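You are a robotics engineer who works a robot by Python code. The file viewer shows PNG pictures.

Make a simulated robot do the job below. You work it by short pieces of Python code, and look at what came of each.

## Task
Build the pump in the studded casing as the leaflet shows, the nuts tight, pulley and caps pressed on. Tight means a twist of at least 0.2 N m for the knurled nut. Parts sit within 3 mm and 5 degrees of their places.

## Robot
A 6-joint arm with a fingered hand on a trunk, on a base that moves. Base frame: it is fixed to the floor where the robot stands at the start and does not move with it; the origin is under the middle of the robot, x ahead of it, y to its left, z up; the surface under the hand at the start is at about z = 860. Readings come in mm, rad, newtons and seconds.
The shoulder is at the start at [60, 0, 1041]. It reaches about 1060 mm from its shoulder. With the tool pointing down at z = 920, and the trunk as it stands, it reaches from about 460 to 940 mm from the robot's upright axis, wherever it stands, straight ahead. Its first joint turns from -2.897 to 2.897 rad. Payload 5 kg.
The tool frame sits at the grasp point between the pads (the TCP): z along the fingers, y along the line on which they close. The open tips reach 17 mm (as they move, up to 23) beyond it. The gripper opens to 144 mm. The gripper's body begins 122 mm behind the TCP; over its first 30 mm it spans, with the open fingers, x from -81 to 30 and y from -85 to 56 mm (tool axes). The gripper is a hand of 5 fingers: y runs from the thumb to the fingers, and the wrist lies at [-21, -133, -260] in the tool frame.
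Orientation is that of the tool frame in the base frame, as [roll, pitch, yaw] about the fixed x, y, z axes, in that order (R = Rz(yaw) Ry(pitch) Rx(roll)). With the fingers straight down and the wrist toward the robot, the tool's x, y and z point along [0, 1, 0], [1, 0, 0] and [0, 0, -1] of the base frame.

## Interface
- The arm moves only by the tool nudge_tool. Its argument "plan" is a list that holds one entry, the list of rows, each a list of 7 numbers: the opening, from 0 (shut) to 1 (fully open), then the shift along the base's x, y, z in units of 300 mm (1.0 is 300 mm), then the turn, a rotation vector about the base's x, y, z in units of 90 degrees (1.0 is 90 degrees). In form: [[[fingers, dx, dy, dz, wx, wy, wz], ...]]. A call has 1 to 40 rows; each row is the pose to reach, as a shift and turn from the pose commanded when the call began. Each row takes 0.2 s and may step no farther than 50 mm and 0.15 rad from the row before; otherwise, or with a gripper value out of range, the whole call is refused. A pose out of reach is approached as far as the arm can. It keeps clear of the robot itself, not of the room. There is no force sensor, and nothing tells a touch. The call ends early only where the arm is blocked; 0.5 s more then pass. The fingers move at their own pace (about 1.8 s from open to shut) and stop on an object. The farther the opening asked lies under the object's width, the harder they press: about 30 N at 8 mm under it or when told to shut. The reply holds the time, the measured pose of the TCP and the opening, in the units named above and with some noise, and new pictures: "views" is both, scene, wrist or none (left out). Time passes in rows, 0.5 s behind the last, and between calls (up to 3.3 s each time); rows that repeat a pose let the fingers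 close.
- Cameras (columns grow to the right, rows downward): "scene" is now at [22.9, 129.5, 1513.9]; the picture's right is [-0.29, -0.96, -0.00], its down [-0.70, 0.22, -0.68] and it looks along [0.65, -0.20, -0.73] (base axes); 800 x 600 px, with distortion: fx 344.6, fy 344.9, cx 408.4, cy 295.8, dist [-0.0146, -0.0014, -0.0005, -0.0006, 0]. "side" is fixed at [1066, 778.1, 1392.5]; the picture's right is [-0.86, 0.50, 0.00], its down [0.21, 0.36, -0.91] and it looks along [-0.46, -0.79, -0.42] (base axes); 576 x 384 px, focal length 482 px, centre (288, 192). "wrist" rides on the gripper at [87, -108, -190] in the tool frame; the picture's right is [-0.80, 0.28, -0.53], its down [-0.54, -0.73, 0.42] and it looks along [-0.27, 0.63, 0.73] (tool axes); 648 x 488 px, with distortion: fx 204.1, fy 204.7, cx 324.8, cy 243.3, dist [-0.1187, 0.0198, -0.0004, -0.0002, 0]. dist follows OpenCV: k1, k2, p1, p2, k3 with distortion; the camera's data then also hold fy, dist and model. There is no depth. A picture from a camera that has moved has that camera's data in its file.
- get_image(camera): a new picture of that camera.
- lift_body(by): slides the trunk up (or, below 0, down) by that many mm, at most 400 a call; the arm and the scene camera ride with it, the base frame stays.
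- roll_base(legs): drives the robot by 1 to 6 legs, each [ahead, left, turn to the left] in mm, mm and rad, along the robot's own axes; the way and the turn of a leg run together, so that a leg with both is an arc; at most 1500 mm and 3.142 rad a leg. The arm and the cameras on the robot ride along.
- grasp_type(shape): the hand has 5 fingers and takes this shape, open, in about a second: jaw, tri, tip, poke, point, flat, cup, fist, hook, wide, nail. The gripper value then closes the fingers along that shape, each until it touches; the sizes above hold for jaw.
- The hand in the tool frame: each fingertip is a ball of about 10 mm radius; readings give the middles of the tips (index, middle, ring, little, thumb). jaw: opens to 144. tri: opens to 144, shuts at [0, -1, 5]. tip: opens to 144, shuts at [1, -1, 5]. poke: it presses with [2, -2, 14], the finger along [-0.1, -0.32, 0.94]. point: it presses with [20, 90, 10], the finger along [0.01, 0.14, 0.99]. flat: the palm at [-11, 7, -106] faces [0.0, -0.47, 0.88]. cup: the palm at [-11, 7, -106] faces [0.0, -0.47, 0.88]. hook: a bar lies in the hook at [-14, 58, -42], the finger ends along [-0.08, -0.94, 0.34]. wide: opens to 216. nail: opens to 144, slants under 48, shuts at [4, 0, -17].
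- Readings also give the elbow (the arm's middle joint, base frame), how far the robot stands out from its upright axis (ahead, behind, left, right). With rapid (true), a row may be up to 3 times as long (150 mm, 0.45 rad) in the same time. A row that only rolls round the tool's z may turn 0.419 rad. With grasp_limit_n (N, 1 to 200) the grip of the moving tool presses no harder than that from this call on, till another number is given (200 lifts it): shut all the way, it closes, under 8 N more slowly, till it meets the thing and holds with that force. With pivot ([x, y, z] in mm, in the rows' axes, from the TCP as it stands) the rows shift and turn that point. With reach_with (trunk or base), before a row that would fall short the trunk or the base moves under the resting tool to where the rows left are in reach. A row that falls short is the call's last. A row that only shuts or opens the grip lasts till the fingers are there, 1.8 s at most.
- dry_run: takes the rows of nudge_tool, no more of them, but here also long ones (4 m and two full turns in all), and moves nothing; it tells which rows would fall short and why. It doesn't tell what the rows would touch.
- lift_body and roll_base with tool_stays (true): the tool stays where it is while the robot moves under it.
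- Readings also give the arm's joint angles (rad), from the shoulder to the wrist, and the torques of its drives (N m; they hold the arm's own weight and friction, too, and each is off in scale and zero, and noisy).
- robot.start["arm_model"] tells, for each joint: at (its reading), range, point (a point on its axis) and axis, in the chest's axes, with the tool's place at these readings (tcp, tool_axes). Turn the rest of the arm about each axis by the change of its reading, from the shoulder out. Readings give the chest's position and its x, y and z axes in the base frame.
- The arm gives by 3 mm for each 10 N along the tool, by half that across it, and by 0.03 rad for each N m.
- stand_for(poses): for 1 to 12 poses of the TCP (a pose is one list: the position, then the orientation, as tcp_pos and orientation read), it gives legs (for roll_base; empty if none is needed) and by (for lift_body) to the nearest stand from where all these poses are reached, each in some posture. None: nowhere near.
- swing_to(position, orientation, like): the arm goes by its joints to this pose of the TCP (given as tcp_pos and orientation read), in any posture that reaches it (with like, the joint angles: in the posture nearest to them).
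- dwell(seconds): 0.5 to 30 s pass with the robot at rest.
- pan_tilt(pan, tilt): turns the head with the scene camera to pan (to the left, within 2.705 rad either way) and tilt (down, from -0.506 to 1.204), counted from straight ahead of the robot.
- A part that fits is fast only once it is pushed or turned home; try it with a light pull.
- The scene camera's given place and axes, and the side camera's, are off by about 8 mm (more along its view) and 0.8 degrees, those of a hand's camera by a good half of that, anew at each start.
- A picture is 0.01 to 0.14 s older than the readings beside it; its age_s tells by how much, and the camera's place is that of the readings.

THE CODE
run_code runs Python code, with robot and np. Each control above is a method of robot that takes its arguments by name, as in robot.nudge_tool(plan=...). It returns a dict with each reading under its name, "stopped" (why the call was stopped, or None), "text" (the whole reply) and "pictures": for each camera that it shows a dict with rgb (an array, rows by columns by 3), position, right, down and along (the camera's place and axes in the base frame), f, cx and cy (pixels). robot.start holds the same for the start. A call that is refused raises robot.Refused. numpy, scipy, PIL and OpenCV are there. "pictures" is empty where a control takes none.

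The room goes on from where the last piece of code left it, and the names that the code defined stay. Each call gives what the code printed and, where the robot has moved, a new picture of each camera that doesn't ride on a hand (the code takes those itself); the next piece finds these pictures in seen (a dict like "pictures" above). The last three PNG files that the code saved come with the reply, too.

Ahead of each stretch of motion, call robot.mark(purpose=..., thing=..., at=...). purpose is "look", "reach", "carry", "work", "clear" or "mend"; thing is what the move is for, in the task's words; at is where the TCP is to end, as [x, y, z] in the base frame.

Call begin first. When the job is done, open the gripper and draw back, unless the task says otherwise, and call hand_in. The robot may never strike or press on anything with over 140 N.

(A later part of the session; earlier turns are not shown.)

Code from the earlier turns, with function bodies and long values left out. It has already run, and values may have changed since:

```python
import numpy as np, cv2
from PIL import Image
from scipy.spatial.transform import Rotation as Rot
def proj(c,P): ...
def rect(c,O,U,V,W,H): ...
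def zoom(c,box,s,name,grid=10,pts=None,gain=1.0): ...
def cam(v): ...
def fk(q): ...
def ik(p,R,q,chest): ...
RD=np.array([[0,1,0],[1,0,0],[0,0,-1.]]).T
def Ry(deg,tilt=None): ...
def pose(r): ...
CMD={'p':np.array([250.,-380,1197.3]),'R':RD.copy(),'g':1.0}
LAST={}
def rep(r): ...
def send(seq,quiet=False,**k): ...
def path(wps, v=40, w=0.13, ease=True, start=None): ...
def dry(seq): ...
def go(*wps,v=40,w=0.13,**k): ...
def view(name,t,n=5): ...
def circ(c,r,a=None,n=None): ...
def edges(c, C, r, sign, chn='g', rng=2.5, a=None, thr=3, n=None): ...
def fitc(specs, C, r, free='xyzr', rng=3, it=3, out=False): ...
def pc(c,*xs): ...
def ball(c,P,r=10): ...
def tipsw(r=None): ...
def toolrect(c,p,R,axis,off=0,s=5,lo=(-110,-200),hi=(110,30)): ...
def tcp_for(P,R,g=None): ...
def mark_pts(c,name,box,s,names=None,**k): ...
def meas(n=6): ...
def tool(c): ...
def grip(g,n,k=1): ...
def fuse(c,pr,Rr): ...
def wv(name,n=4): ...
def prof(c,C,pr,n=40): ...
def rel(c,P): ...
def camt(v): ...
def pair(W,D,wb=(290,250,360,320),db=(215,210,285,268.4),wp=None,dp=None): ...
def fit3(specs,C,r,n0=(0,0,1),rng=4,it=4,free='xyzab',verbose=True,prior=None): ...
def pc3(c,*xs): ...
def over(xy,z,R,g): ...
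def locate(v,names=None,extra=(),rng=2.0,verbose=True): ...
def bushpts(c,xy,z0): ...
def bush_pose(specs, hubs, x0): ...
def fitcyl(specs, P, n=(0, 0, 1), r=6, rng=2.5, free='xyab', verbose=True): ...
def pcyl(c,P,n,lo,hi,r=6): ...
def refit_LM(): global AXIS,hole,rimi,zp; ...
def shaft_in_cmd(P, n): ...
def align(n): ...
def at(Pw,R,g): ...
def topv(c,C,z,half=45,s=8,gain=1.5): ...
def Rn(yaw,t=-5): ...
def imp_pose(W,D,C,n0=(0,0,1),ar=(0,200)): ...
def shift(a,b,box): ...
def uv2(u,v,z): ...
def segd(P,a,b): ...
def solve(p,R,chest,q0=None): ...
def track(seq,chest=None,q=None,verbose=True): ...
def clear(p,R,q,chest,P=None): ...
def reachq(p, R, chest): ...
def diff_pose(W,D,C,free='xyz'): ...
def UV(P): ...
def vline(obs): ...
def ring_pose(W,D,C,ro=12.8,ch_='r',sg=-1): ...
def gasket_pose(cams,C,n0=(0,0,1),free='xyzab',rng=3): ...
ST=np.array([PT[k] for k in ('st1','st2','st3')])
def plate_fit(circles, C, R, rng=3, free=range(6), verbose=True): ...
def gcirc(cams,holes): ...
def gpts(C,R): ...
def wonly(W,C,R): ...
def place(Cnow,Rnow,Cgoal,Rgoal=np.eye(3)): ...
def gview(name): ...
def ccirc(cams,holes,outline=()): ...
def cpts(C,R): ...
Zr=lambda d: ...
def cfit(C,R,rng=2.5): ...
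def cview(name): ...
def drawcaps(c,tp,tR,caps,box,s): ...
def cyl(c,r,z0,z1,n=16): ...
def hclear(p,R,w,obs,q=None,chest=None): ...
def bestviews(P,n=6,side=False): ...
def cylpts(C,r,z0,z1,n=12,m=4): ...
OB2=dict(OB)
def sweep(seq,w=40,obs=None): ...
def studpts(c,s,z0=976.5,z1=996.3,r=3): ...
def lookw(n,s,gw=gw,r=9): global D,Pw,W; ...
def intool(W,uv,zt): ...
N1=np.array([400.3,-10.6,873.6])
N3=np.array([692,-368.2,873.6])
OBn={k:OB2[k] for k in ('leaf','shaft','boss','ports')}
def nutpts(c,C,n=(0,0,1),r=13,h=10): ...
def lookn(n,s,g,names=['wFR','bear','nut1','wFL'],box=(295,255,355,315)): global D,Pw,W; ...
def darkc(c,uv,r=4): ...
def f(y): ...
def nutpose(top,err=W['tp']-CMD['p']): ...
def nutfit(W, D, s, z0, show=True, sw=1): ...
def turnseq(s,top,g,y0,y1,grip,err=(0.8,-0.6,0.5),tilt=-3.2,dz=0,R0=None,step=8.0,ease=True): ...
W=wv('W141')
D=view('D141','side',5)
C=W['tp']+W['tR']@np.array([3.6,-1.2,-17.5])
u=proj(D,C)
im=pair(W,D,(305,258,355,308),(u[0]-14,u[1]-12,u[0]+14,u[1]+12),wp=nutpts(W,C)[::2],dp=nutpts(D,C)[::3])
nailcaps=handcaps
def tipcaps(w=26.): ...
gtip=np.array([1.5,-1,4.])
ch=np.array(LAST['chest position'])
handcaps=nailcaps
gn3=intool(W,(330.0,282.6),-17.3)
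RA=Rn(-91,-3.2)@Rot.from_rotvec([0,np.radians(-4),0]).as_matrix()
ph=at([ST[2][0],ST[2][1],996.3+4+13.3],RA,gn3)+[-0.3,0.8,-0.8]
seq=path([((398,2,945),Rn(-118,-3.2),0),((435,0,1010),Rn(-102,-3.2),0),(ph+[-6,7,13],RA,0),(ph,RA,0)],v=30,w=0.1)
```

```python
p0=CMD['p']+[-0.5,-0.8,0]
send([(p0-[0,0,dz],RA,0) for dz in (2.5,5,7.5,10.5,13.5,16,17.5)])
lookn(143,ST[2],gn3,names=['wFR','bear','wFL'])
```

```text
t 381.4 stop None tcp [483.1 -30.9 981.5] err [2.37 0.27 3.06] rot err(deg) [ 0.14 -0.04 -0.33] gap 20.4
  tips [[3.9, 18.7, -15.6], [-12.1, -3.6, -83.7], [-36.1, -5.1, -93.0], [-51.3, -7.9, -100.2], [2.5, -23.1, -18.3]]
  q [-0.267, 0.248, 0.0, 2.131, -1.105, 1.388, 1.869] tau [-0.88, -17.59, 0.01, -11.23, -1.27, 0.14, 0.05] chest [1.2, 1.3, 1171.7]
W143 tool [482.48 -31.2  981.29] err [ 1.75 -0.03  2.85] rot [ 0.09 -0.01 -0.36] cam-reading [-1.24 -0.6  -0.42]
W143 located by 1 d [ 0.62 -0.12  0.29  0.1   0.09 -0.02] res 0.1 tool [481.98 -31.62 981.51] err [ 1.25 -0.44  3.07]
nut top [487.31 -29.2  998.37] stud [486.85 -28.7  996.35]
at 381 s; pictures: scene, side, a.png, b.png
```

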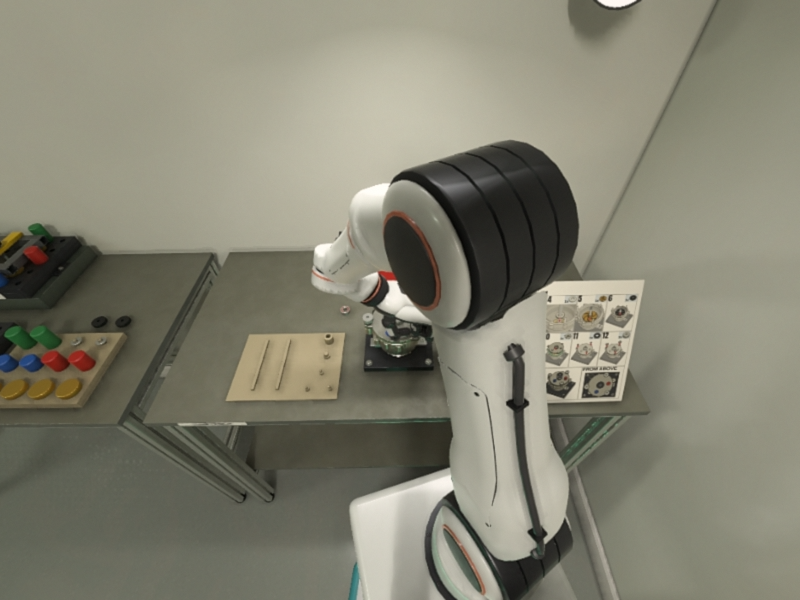

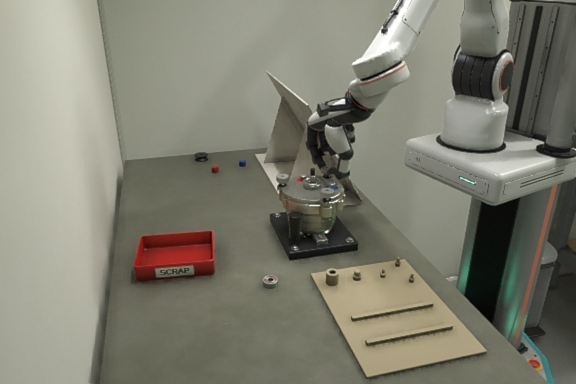

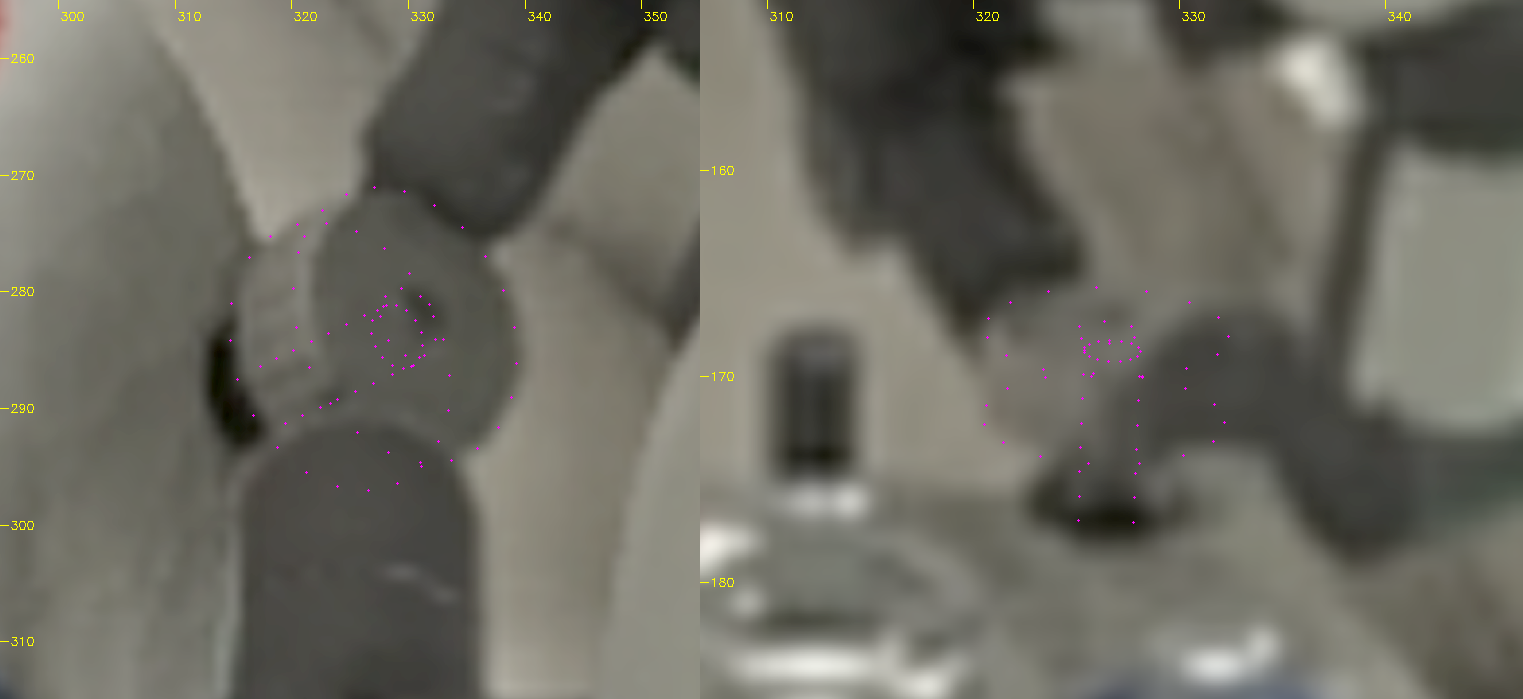

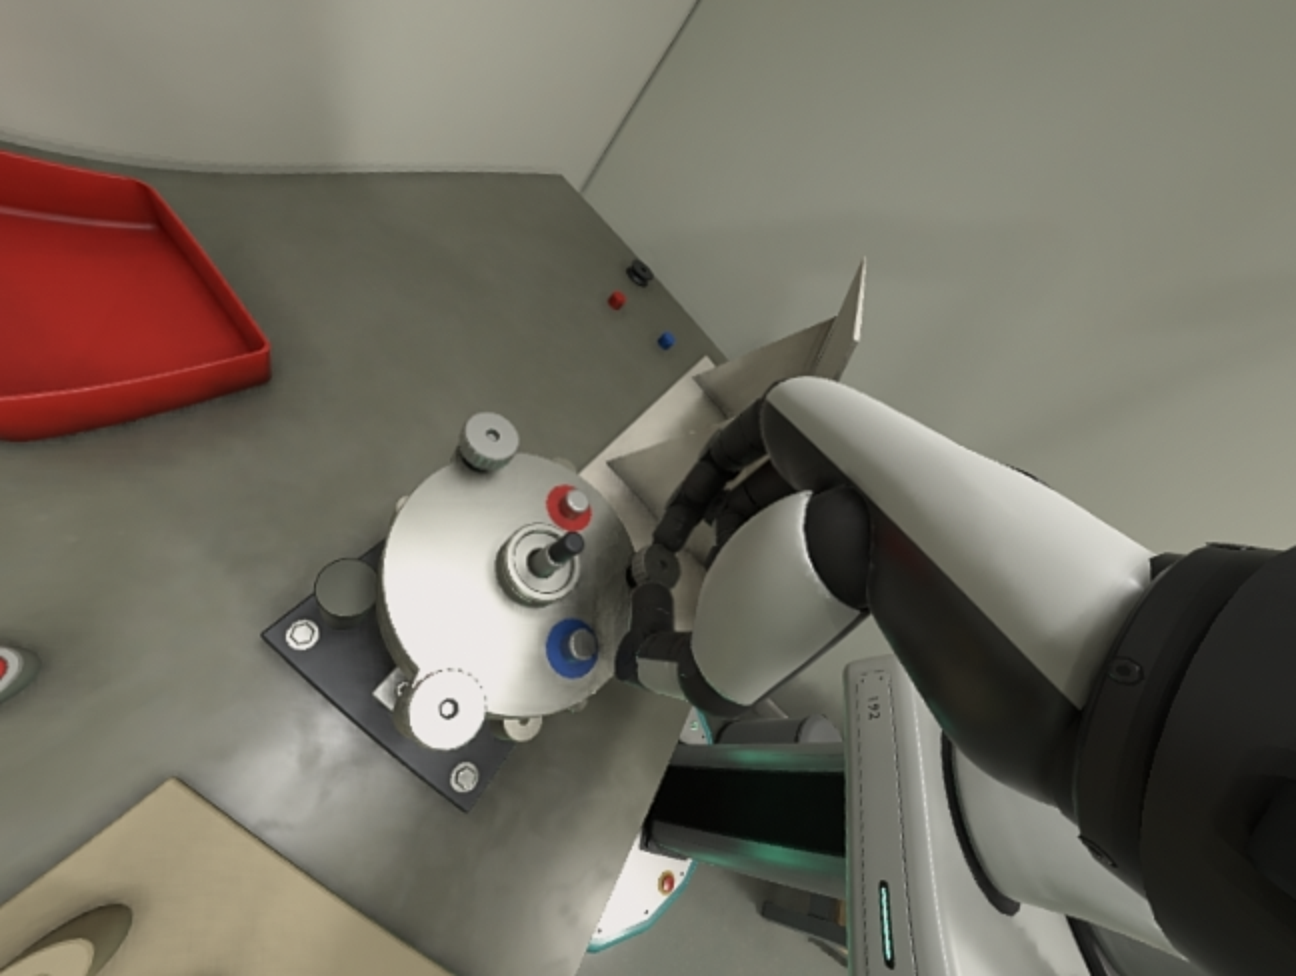

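```python
OB2['st3']=cylpts(ST[2],13,985,998.5,16,3)
p0=CMD['p'].copy();R=CMD['R'].copy()
rel_=[(p0+[0,0,2],R,0.1),(p0+[0,0.5,3],R,0.23),(p0+[0,1,10],R,0.23),(p0+[0,2,24],R,0.24)]
pA=np.array([ST[0][0]-2,ST[0][1]+2,1042])
seq=path([(p0+[8,25,52],Rn(-80,-3),0.3),(pA,Ry(-18),0.5)],v=35,w=0.14,start=rel_[-1])
sweep(rel_+seq,40)
robot.mark(purpose='clear',thing='knurled nut',at=[float(x) for x in p0+[0,2,24]])
send(rel_,quiet=True)
robot.mark(purpose='reach',thing='knurled nut',at=[float(ST[0][0]),float(ST[0][1]),990.])
send(seq)
r=robot.grasp_type(shape='tip');rep(r);CMD['g']=1.0;handcaps=tipcaps
print(r['text'])
```

```text
16 rows {'leaf': (13, 0), 'shaft': (29, 9), 'boss': (28, 0), 'ports': (8, 0), 'cover': (9, 0), 'st1': (49, 12), 'st2': (70, 9), 'st3': (4, 0), 'tray': (242, 15), 'plate': (109, 0), 'casing': (10, 0)} q [-0.25 -0.04  0.    2.29 -0.94  0.53  1.08] step 0.12
t 385.4 stop None tcp [ 553.1   71.4 1043.9] err [ 0.32 -0.04  1.9 ] rot err(deg) [-0.21  0.28 -0.21] gap 71.5
  tips [[-0.1, 44.5, 5.1], [-11.7, -6.4, -66.5], [-35.2, -10.2, -77.3], [-50.5, -10.3, -87.8], [-0.3, -46.7, 4.4]]
  q [-0.251, -0.042, 0.0, 2.278, -0.939, 0.55, 1.072] tau [-0.03, -16.17, -0.13, -15.19, -1.0, -1.01, 0.06] chest [1.5, 1.4, 1171.6]
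t 386.3 stop None tcp [ 552.8   69.9 1045. ] err [ 0.02 -1.54  3.  ] rot err(deg) [-0.23  0.04  0.25] gap 129.9
  tips [[0.1, 80.3, 4.8], [-11.7, -6.4, -66.5], [-35.2, -10.2, -77.3], [-50.5, -10.3, -87.8], [0.4, -82.1, 3.2]]
  q [-0.248, -0.045, 0.0, 2.279, -0.932, 0.541, 1.061] tau [-0.56, -15.68, -0.08, -15.51, -1.03, -1.03, 0.09] chest [1.4, 1.4, 1171.6]
time: 386.3
tcp_pos: [552.8, 69.9, 1045.0]
orientation: [3.141, 0.004, 1.261]
finger_gap: 129.9
shape: tip
fingertips: [[0.1, 80.3, 4.8], [-11.7, -6.4, -66.5], [-35.2, -10.2, -77.3], [-50.5, -10.3, -87.8], [0.4, -82.1, 3.2]]
joint angles: [-0.248, -0.045, 0.0, 2.279, -0.932, 0.541, 1.061]
joint torques: [-0.56, -15.68, -0.08, -15.51, -1.03, -1.03, 0.09]
elbow: [83.6, 3.4, 1528.0]
trunk travel left (down, up): [-580.0, 10.0]
robot x, y, heading: [-1.5, 2.6, -0.0]
stands out: [643.0, 319.0, 319.0, 319.0]
chest position: [1.4, 1.4, 1171.6]
chest axes: [[1.0, 0.0, -0.0006], [0.0, 1.0, -0.0006], [0.0006, 0.0006, 1.0]]
head pan, tilt: [-0.298, 0.819]
at 387 s; pictures: scene, side
```

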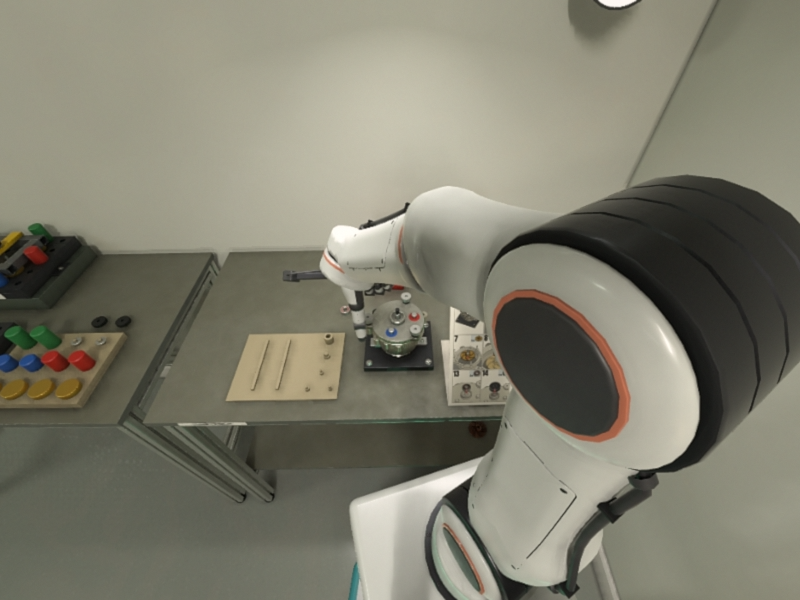

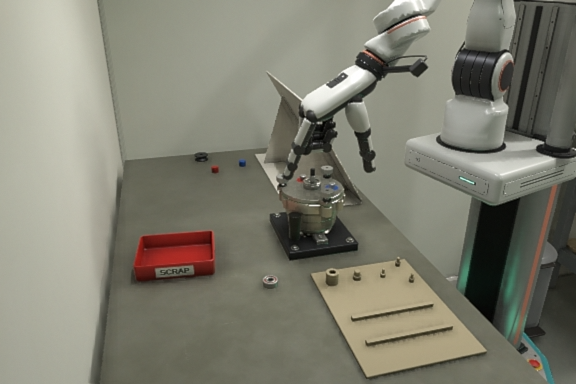

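```python
D=view('D144','side',12);W=wv('W144')
def nutrow(D,zs=(998.5,)*3,half=11):
    ims=[]
    for s,z in zip(ST,zs):
        u=proj(D,s);b=(u[0]-half,u[1]-8,u[0]+half,u[1]+14)
        ims.append(zoom(D,b,22,None,gain=1.3,grid=5,pts=nutpts(D,[s[0],s[1],z])[::2])[:480,:480])
    return np.hstack(ims)
Image.fromarray(nutrow(D)).save('b.png')
gtip=np.array([0.5,-1.0,4.5]);R=Ry(-18)
pg=at([ST[0][0],ST[0][1],994.0],R,gtip)-[0.3,-0.3,1.5]
seq=path([(pg+[0,0,30],R,0.45),(pg+[0,0,14],R,0.26),(pg,R,0.26)],v=12)
send(seq)
lookn(145,ST[0],np.array([0.5,-1,0]),names=['wFR','bear','wFL'])
```

```text
W144 tool [ 552.18   70.68 1043.99] err [-0.6  -0.76  1.99] rot [-0.19  0.07  0.19] cam-reading [-1.23  1.56 -2.03]
t 399.1 stop None tcp [555.   68.6 998.6] err [-0.28 -0.36  1.6 ] rot err(deg) [-0.21  0.1   0.25] gap 38.3
  tips [[1.0, 27.2, 4.9], [-11.9, -6.2, -67.4], [-34.9, -10.3, -78.6], [-50.5, -10.3, -87.8], [-0.3, -30.0, 3.7]]
  q [-0.243, 0.045, 0.0, 2.314, -1.121, 0.445, 1.319] tau [-0.45, -17.04, -0.07, -14.28, -0.89, -0.5, 0.05] chest [1.5, 1.4, 1171.7]
W145 tool [554.67  68.61 998.38] err [-0.61 -0.35  1.38] rot [-0.17  0.1   0.2 ] cam-reading [-0.67  0.01 -0.43]
W145 located by 3 d [-0.63 -0.79 -0.19  0.28 -0.07  0.39] res 0.2 tool [555.23  69.46 998.52] err [-0.05  0.5   1.52]
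nut top [554.43  70.24 998.52] stud [554.78  69.44 996.28]
at 399 s; pictures: scene, side, a.png, b.png
```

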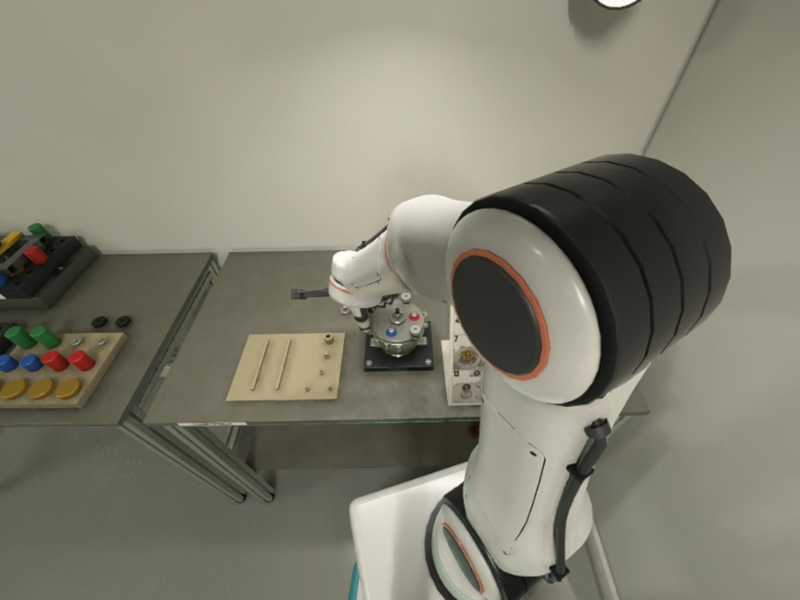

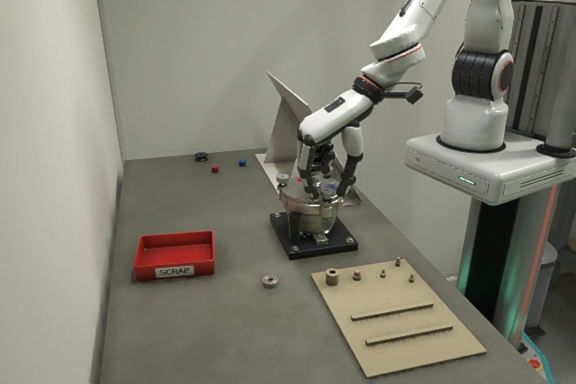

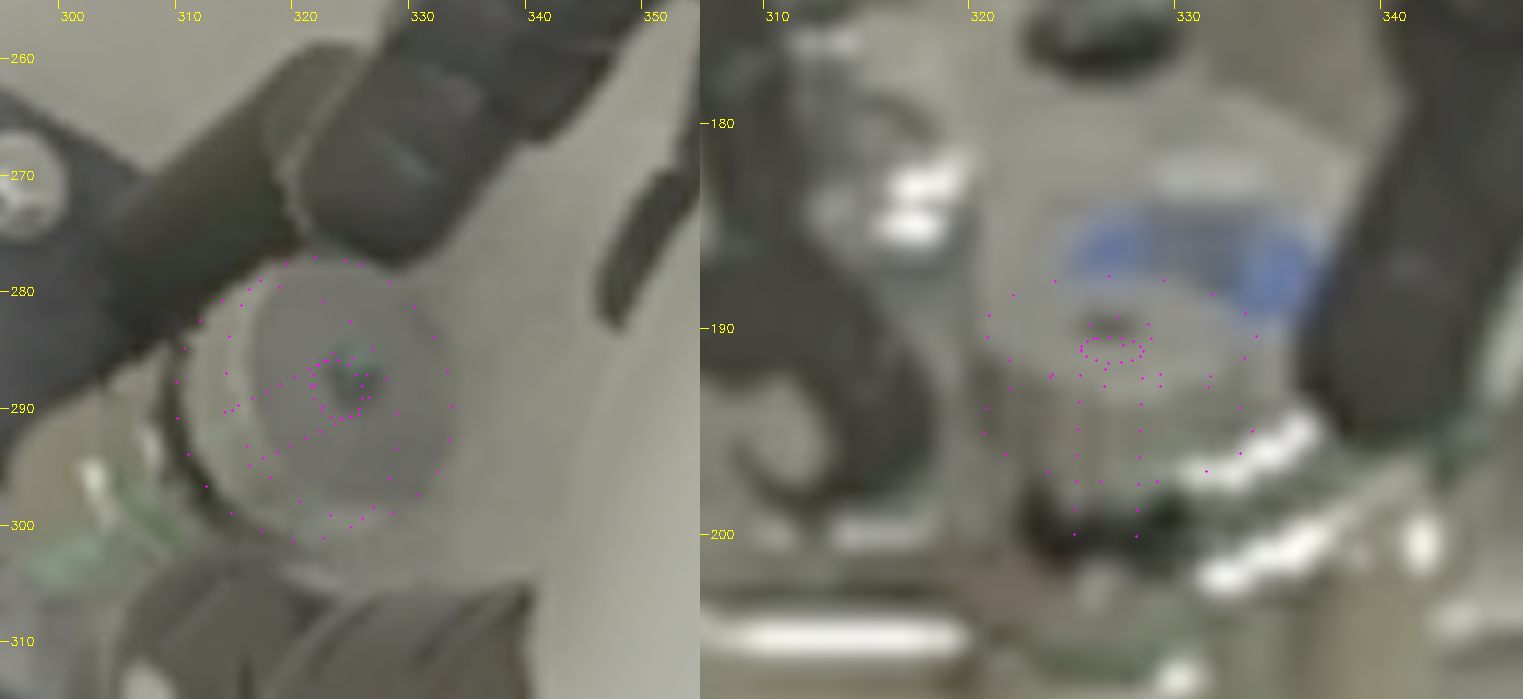

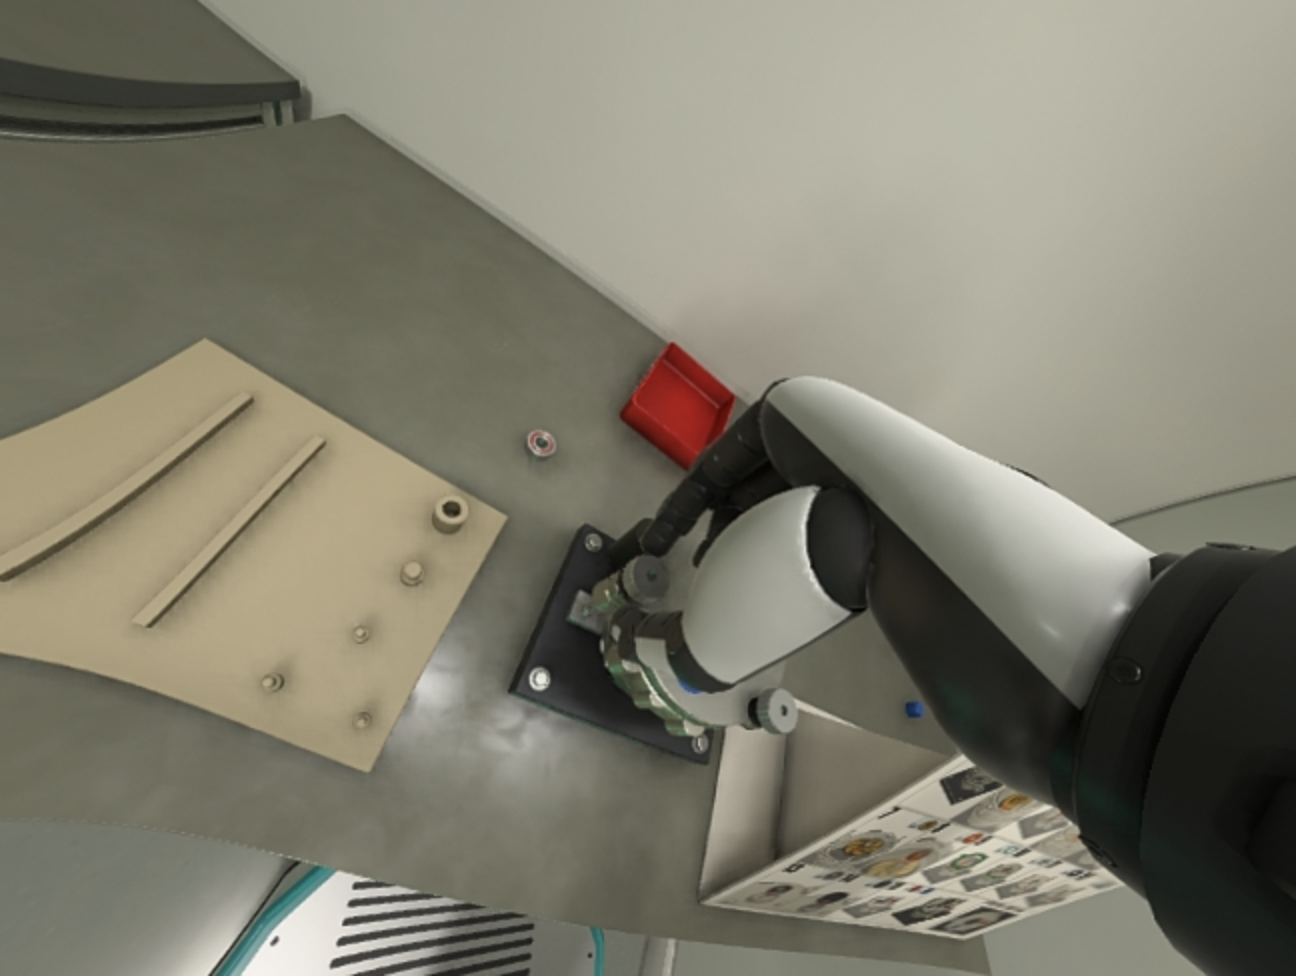

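```python
def roll(p,y0,y1,g,step=11.5,dz=0):
    n=max(1,int(np.ceil(abs(y1-y0)/step)));wt=np.ones(n+1);wt[0]=wt[-1]=0.5
    return [(np.array(p,float)+[0,0,dz*f],Ry(y0+(y1-y0)*f),g) for f in np.cumsum(wt)/wt.sum()]
def sidez(D,s,ref):
    pass
pS=np.array([ST[0][0]-0.5,ST[0][1]+0.5,996.3])
robot.mark(purpose='work',thing='knurled nut',at=[float(x) for x in pS])
seq=[(pS,Ry(-18),0)]*2+roll(pS,-18,-208,0)
sweep(seq,26,OBn)
send(seq,grasp_limit_n=20)
lookn(146,ST[0],np.array([0.5,-1,0]),names=['wFR','bear','wFL'])
D=view('D146','side',10)
u=proj(D,ST[0]);b=(u[0]-12,u[1]-9,u[0]+12,u[1]+13)
Image.fromarray(np.hstack([zoom(cam(k),b,21,None,gain=1.4,grid=5) for k in ('D138','D145','D146')])).save('c.png')
```

```text
20 rows {'leaf': (93, 4), 'shaft': (10, 9), 'boss': (11, 10), 'ports': (17, 13)} q [-0.04  0.65  0.    1.44 -0.34  1.98  2.94] step 0.18
t 403.5 stop None tcp [554.6  70.5 996.9] err [0.32 0.56 0.6 ] rot err(deg) [-0.08  0.34 -0.26] gap 18.0
  tips [[1.8, 19.0, 5.9], [-11.3, -3.7, -83.1], [-35.8, -6.4, -92.7], [-52.4, -8.3, -99.8], [1.5, -21.9, 4.0]]
  q [-0.04, 0.656, 0.0, 1.435, -0.347, 1.991, 2.944] tau [-0.82, -27.87, -0.05, -12.54, 1.02, 2.25, -0.02] chest [1.8, 0.7, 1171.2]
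W146 tool [554.94  69.17 997.12] err [ 0.66 -0.78  0.82] rot [-0.08  0.33 -0.18] cam-reading [ 0.69 -2.67  0.44]
W146 located by 2 d [ 0.95 -0.26  0.12  0.2   0.05 -0.36] res 0.21 tool [554.79  69.99 997.65] err [0.5  0.05 1.35]
nut top [555.43  69.08 997.64] stud [554.78  69.44 996.28]
at 404 s; pictures: scene, side, a.png, b.png, c.png
```

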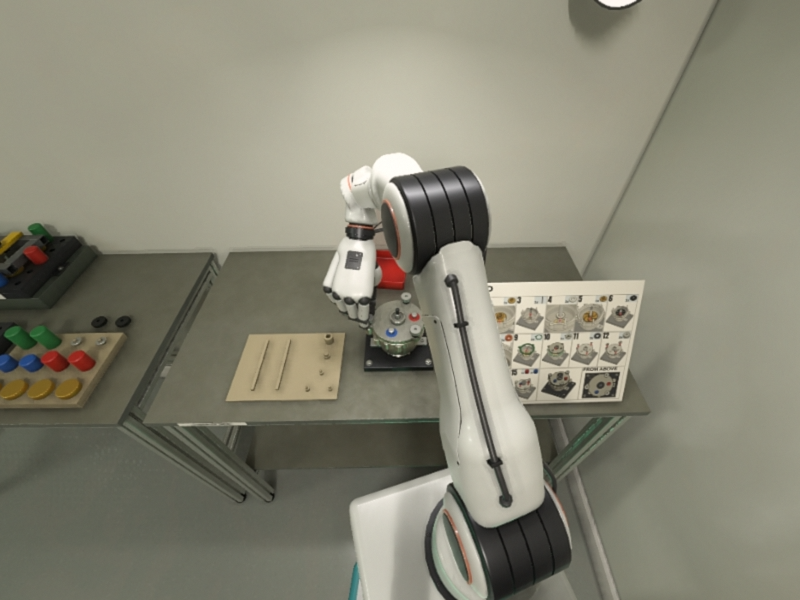

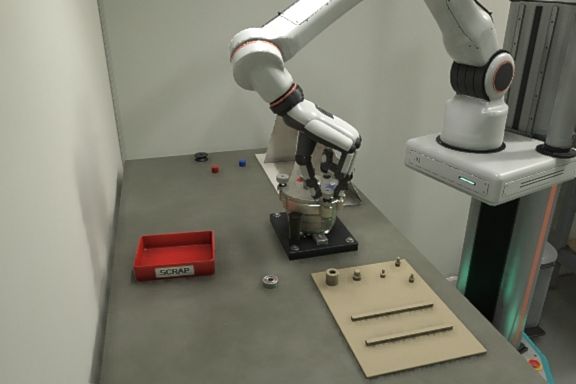

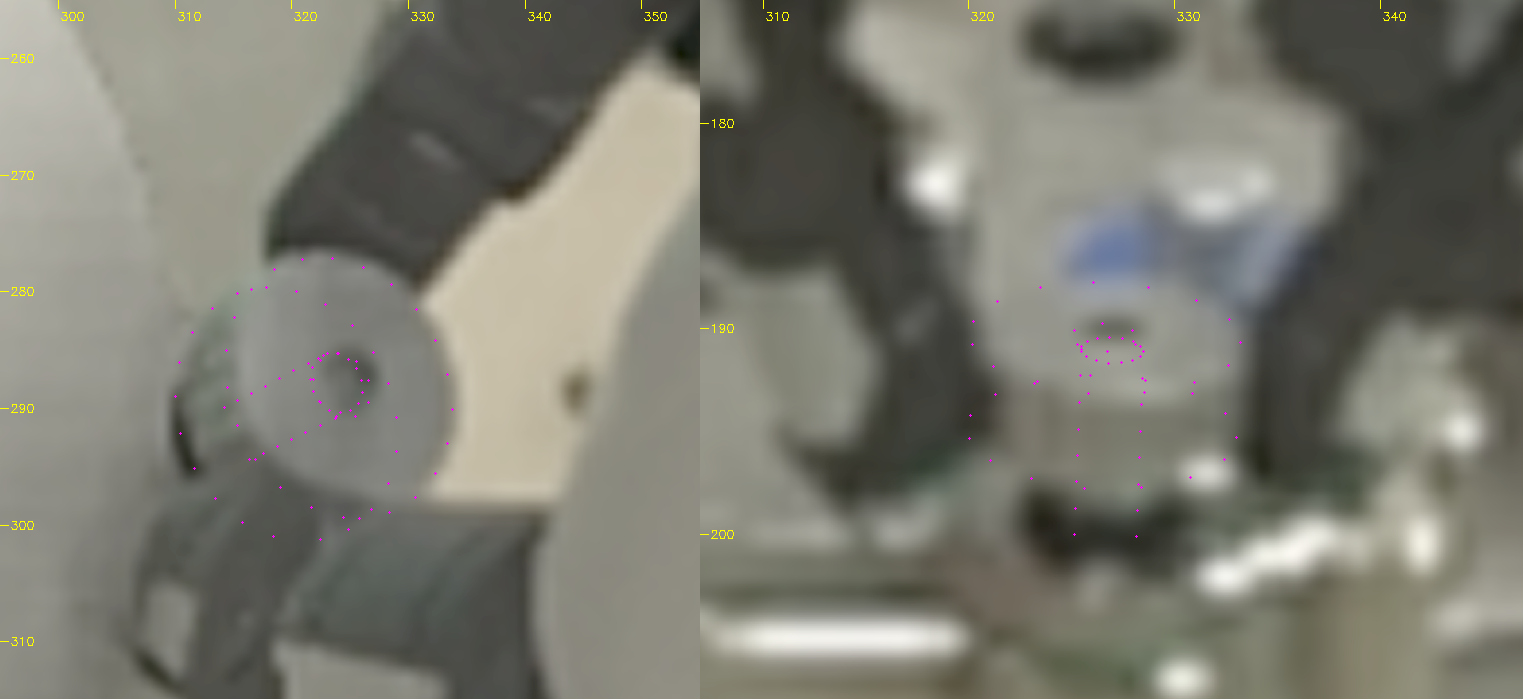

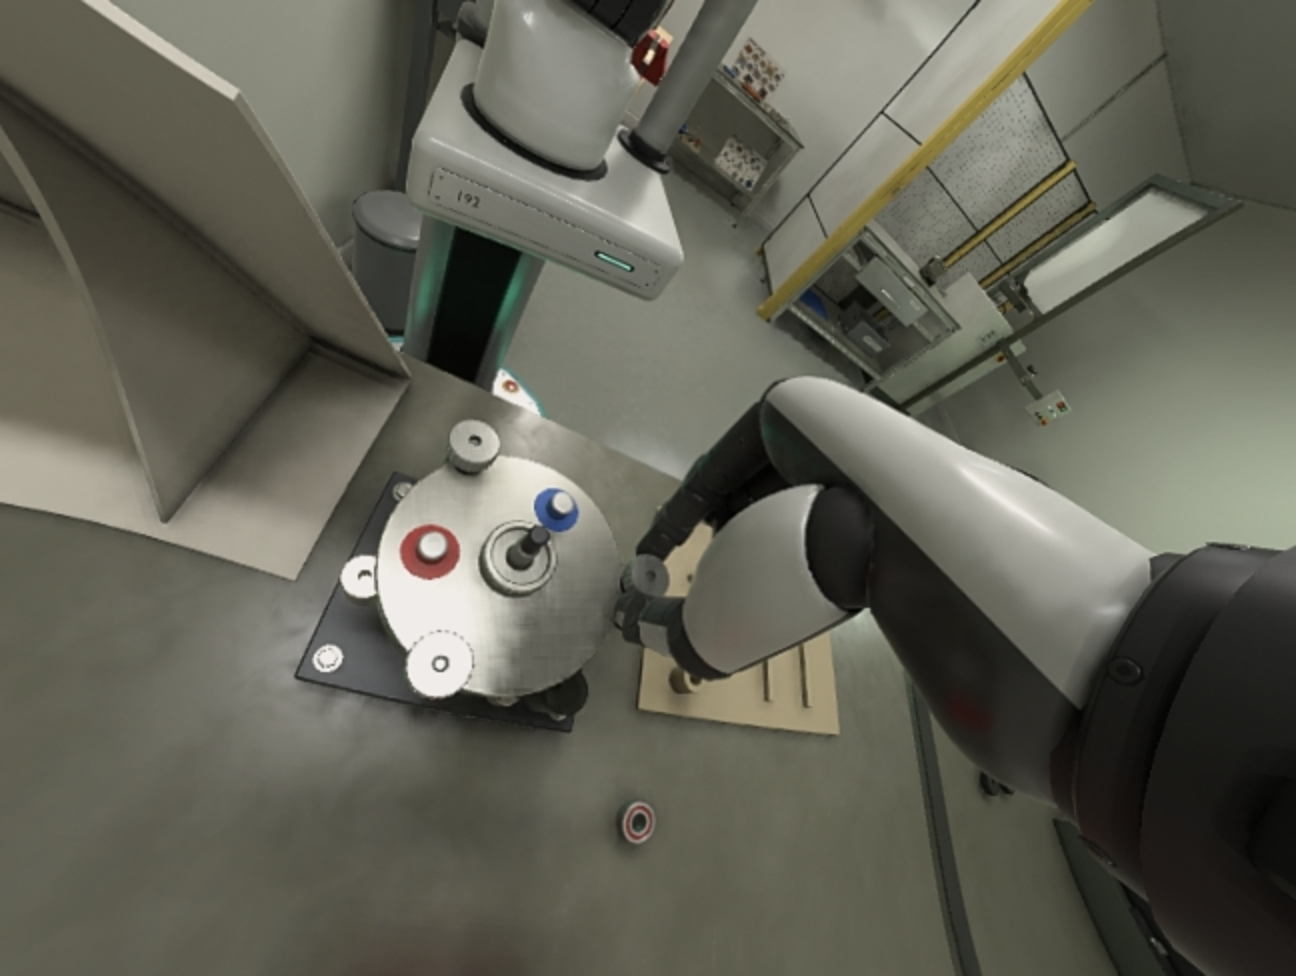

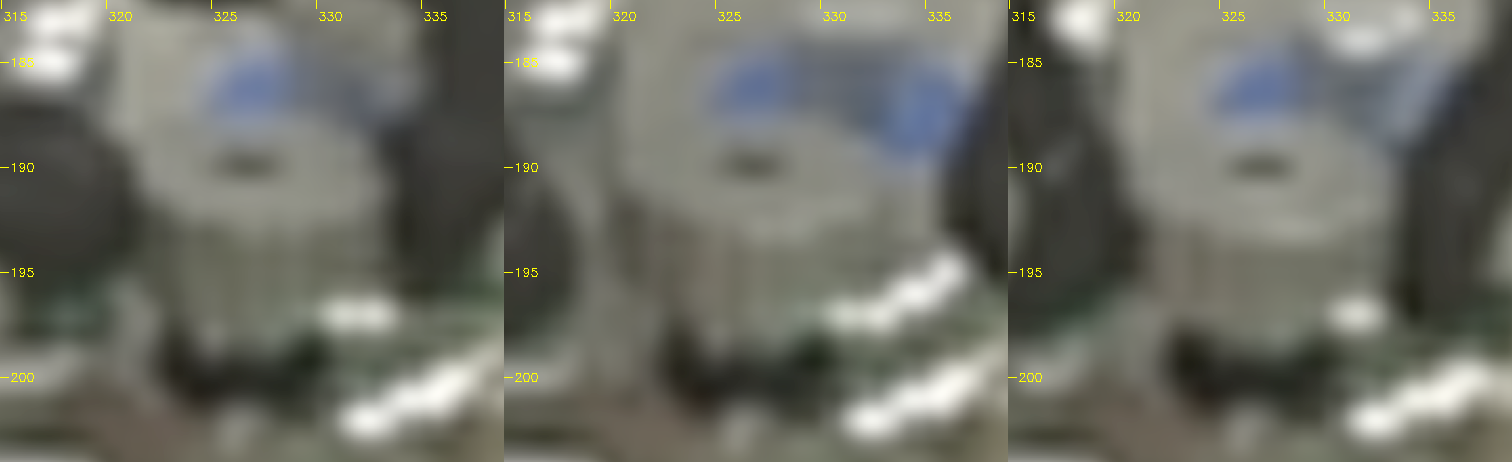

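```python
from scipy.ndimage import map_coordinates
for k in ('D138','D144','D145','D146'):
    c=cam(k);g=c['rgb'].astype(float)
    prof=g[183:204,325:329].mean((1,2));blue=(g[183:192,326:328,2]-g[183:192,326:328,0]).mean(1)
    print(k,darkc(c,(326.8,189.9),1.9).round(2),prof.round(0).astype(int),blue.round(0).astype(int))
Image.fromarray(nutrow(cam('D144'))).save('a.png')
for v in ('W142','W143','W145','W146','W138'):
    c=cam(v);o=[]
    for s in ST:
        u=proj(c,[s[0],s[1],998.5]);o.append(zoom(c,(u[0]-24,u[1]-24,u[0]+24,u[1]+24),6,None,grid=0,pts=nutpts(c,[s[0],s[1],998.5])[::2])[:287,:287])
    o=np.vstack(o);big=o if v=='W142' else np.hstack([big,o])
Image.fromarray(big).save('b.png')
```

```text
D138 [326.69 189.81] [107 123 123 110 108 116 101  78 111 110  85  71  72  74  78  78  44  20  31  70  81] [ -8   4  29  50  44  18  -2  -9 -10]
D144 [326.69 189.8 ] [109 101 102  95  98 116 103  82 112 115 107  87  85  87  91  79  53  29  32  71  85] [ -8   4  26  44  37  13  -4 -10 -10]
D145 [326.71 189.8 ] [107 100 101  94  95 107  95  75 103 106 102  84  80  81  84  77  44  22  32  70  85] [ -8   4  28  46  40  16  -4  -9 -10]
D146 [327.   189.98] [116 110 112 102  99 122 114  82 115 117 113  83  79  82  85  75  41  19  30  67  83] [-10   4  29  52  47  20  -2  -9 -10]
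at 404 s; pictures: a.png, b.png
```

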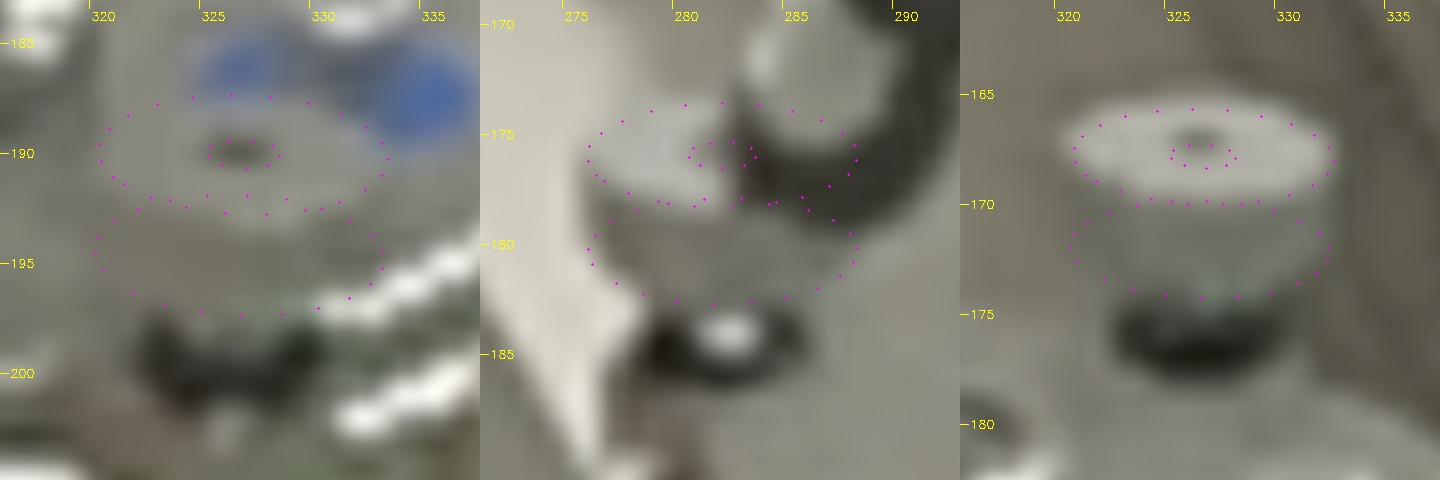

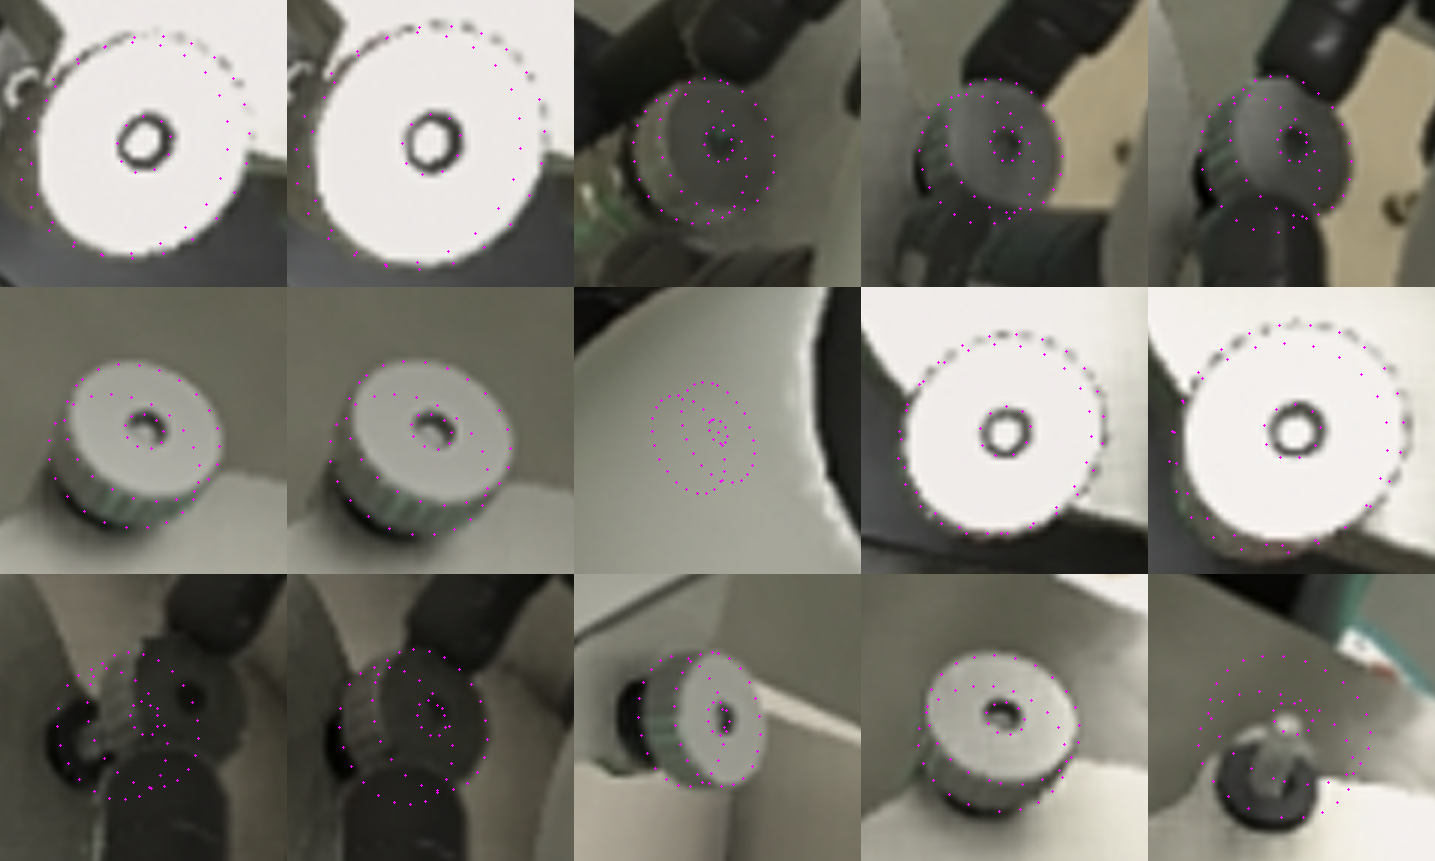

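```python
def facing(c,P,half=20,s=14):
    d=P-c['position'];n=np.cross(d,[0,0,1]);n/=np.linalg.norm(n);up=np.cross(n,d);up/=np.linalg.norm(up)
    o=P-n*half+up*half;im=np.ascontiguousarray(rect(c,o,n*2*half,-up*2*half,int(2*half*s),int(2*half*s)))
    im=np.ascontiguousarray((255*(im/255.)**(1/1.5)).astype(np.uint8))
    def px(Q):
        V=np.atleast_2d(Q)-c['position'];t=(d@d)/(V@d);X=c['position']+V*t[:,None]-o
        return np.c_[X@n*s,-X@up*s]
    return im,px,np.degrees(np.arcsin(-d[2]/np.linalg.norm(d)))
ims=[]
for v,i,zt in (('W139',1,998.8),('W145',2,999.6),('W141',1,998.8)):
    c=cam(v);s=ST[i];im,px,el=facing(c,np.array([s[0],s[1],987.]));print(v,el)
    for r,z,col in ((13,zt,(255,0,255)),(13,zt-10,(0,255,0)),(9,978.5,(255,255,0)),(9,976.5,(0,255,255))):
        for p in px(circ([s[0],s[1],z],r)): cv2.circle(im,(int(p[0]),int(p[1])),1,col,-1)
    ims.append(im)
Image.fromarray(np.hstack(ims)).save('a.png')
ims=[]
for v in ('D114','D120'):
    for P in (N1,N3):
        c=cam(v);im,px,el=facing(c,P-[0,0,7],20,9)
        for r,z,col in ((13,873.6,(255,0,255)),(13,863.6,(0,255,0)),(7,860.3,(255,255,0))):
            for p in px(circ([P[0],P[1],z],r))[::2]: cv2.circle(im,(int(p[0]),int(p[1])),1,col,-1)
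        ims.append(im)
Image.fromarray(np.hstack(ims)).save('b.png')
```

```text
W139 36.70132407532676
W145 43.0663478786678
W141 38.615917821498826
at 404 s; pictures: a.png, b.png
```

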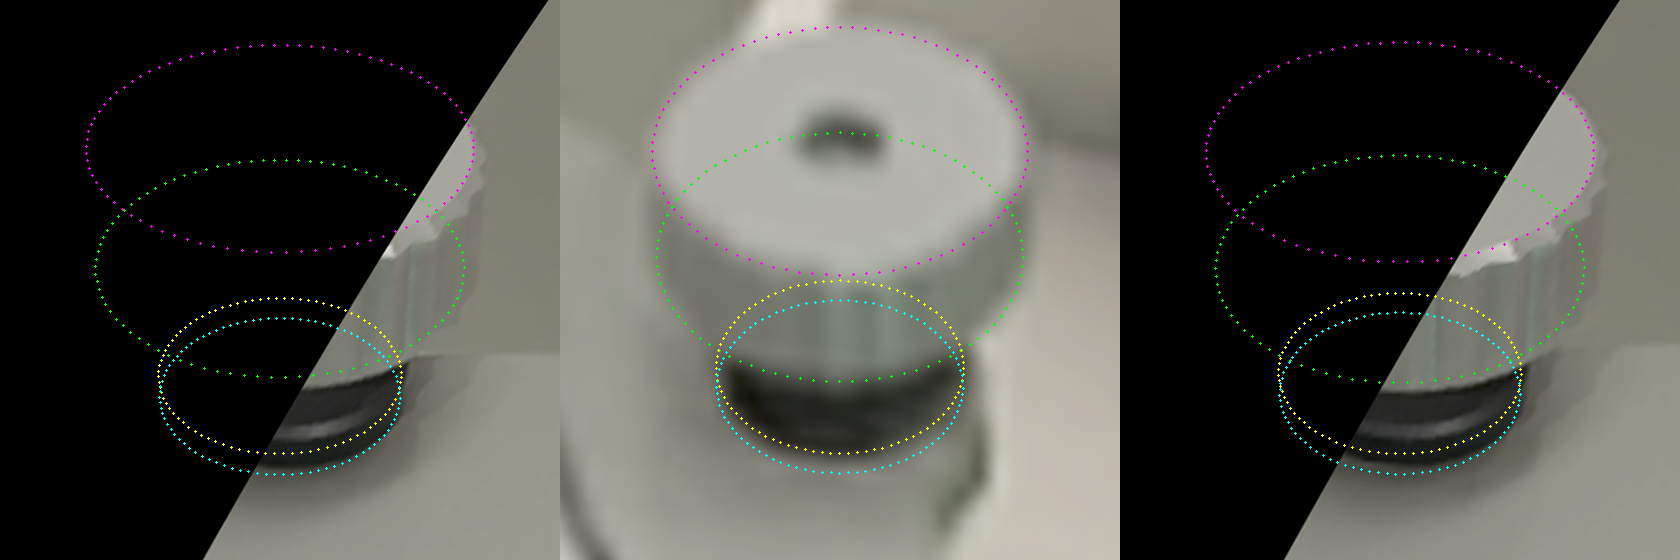

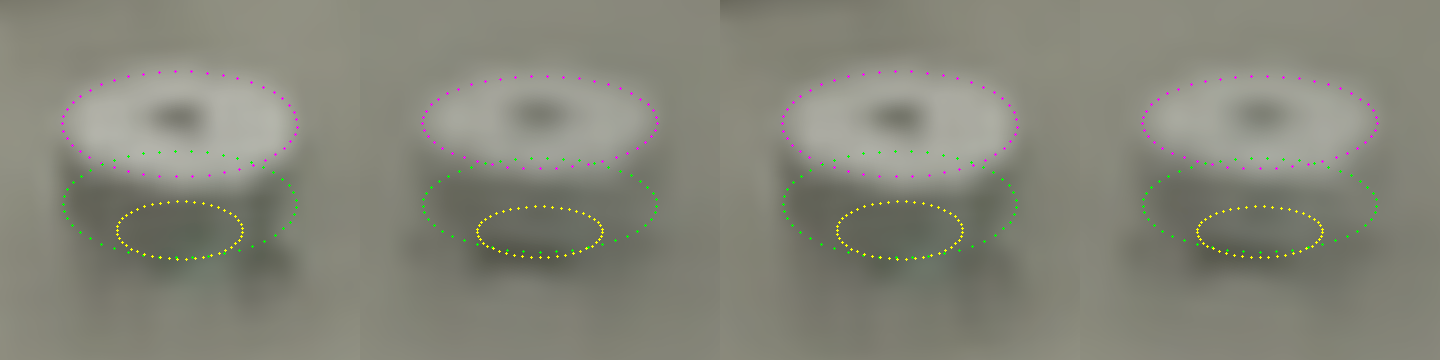

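```python
HIST={0:[],1:[],2:[]};TURN={0:78+190.,1:84.,2:0.}
def holez(i,zg,n=5,name=None):
    c=view(name or 'Dtmp','side',n);s=ST[i];uv=darkc(c,proj(c,[s[0],s[1],zg+0.5]),1.9)
    zs=np.arange(985,1005,.05);v=proj(c,np.c_[np.full(len(zs),s[0]),np.full(len(zs),s[1]),zs])[:,1]
    return uv,(zs[np.argmin(abs(v-uv[1]))] if np.isfinite(uv[1]) else np.nan)
def stroke(i,p,ya,yb,gopen=0.25,lim=20,step=13.,back=14.):
    y=np.degrees(Rot.from_matrix(CMD['R']@RD.T).as_rotvec()[2]);y=y-360 if y>30 else y
    seq=[(CMD['p'].copy(),CMD['R'].copy(),gopen)]+roll(CMD['p'],y,ya,gopen,back)+[(np.array(p,float),Ry(ya),gopen)]*int(np.linalg.norm(p-CMD['p'])>0.01)+[(np.array(p,float),Ry(ya),0)]+roll(p,ya,yb,0,step)
    r=send(seq,quiet=True,grasp_limit_n=lim);TURN[i]+=ya-yb
    pr,Rr=pose(r);e=np.degrees(Rot.from_matrix(Rr@CMD['R'].T).as_rotvec())
    print('t',r['time'],'turns %.2f'%(TURN[i]/360),'stop',r['stopped'],'err',(pr-CMD['p']).round(1),'rot',e.round(2),'gap',r['finger_gap'],'tau',r['joint torques'])
    return r
for k in range(3):
    r=stroke(0,pS,-16,-208)
    if r['stopped']: break
    uv,z=holez(0,998-0.5*k,8,'D147_%d'%k);HIST[0].append((TURN[0],z));print('   hole',uv.round(2),'z',round(z,2))
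u=proj(D,ST[0]);b=(u[0]-9,u[1]-7,u[0]+9,u[1]+13)
Image.fromarray(np.hstack([zoom(cam(k),b,21,None,gain=1.4,grid=5) for k in ('D146','D147_0','D147_1','D147_2')])).save('c.png')
```

```text
t 412.6 turns 1.28 stop None err [ 1.2 -0.4  1. ] rot [-0.03  0.19 -0.32] gap 22.1 tau [-0.18, -27.85, 0.15, -12.16, 1.06, 2.54, 0.02]
   hole [327.06 190.08] z 998.35
t 421.6 turns 1.81 stop None err [-0.3 -0.2  0.3] rot [-0.15  0.44 -0.32] gap 21.3 tau [0.65, -27.9, -0.26, -11.81, 0.71, 2.34, 0.12]
   hole [326.62 190.23] z 998.0
t 430.3 turns 2.34 stop None err [-0.3 -0.5  0.2] rot [-0.36  0.3   0.08] gap 18.0 tau [-0.4, -28.41, -0.06, -12.33, 1.44, 2.16, -0.07]
   hole [328.   190.82] z 996.75
at 430 s; pictures: scene, side, c.png
```

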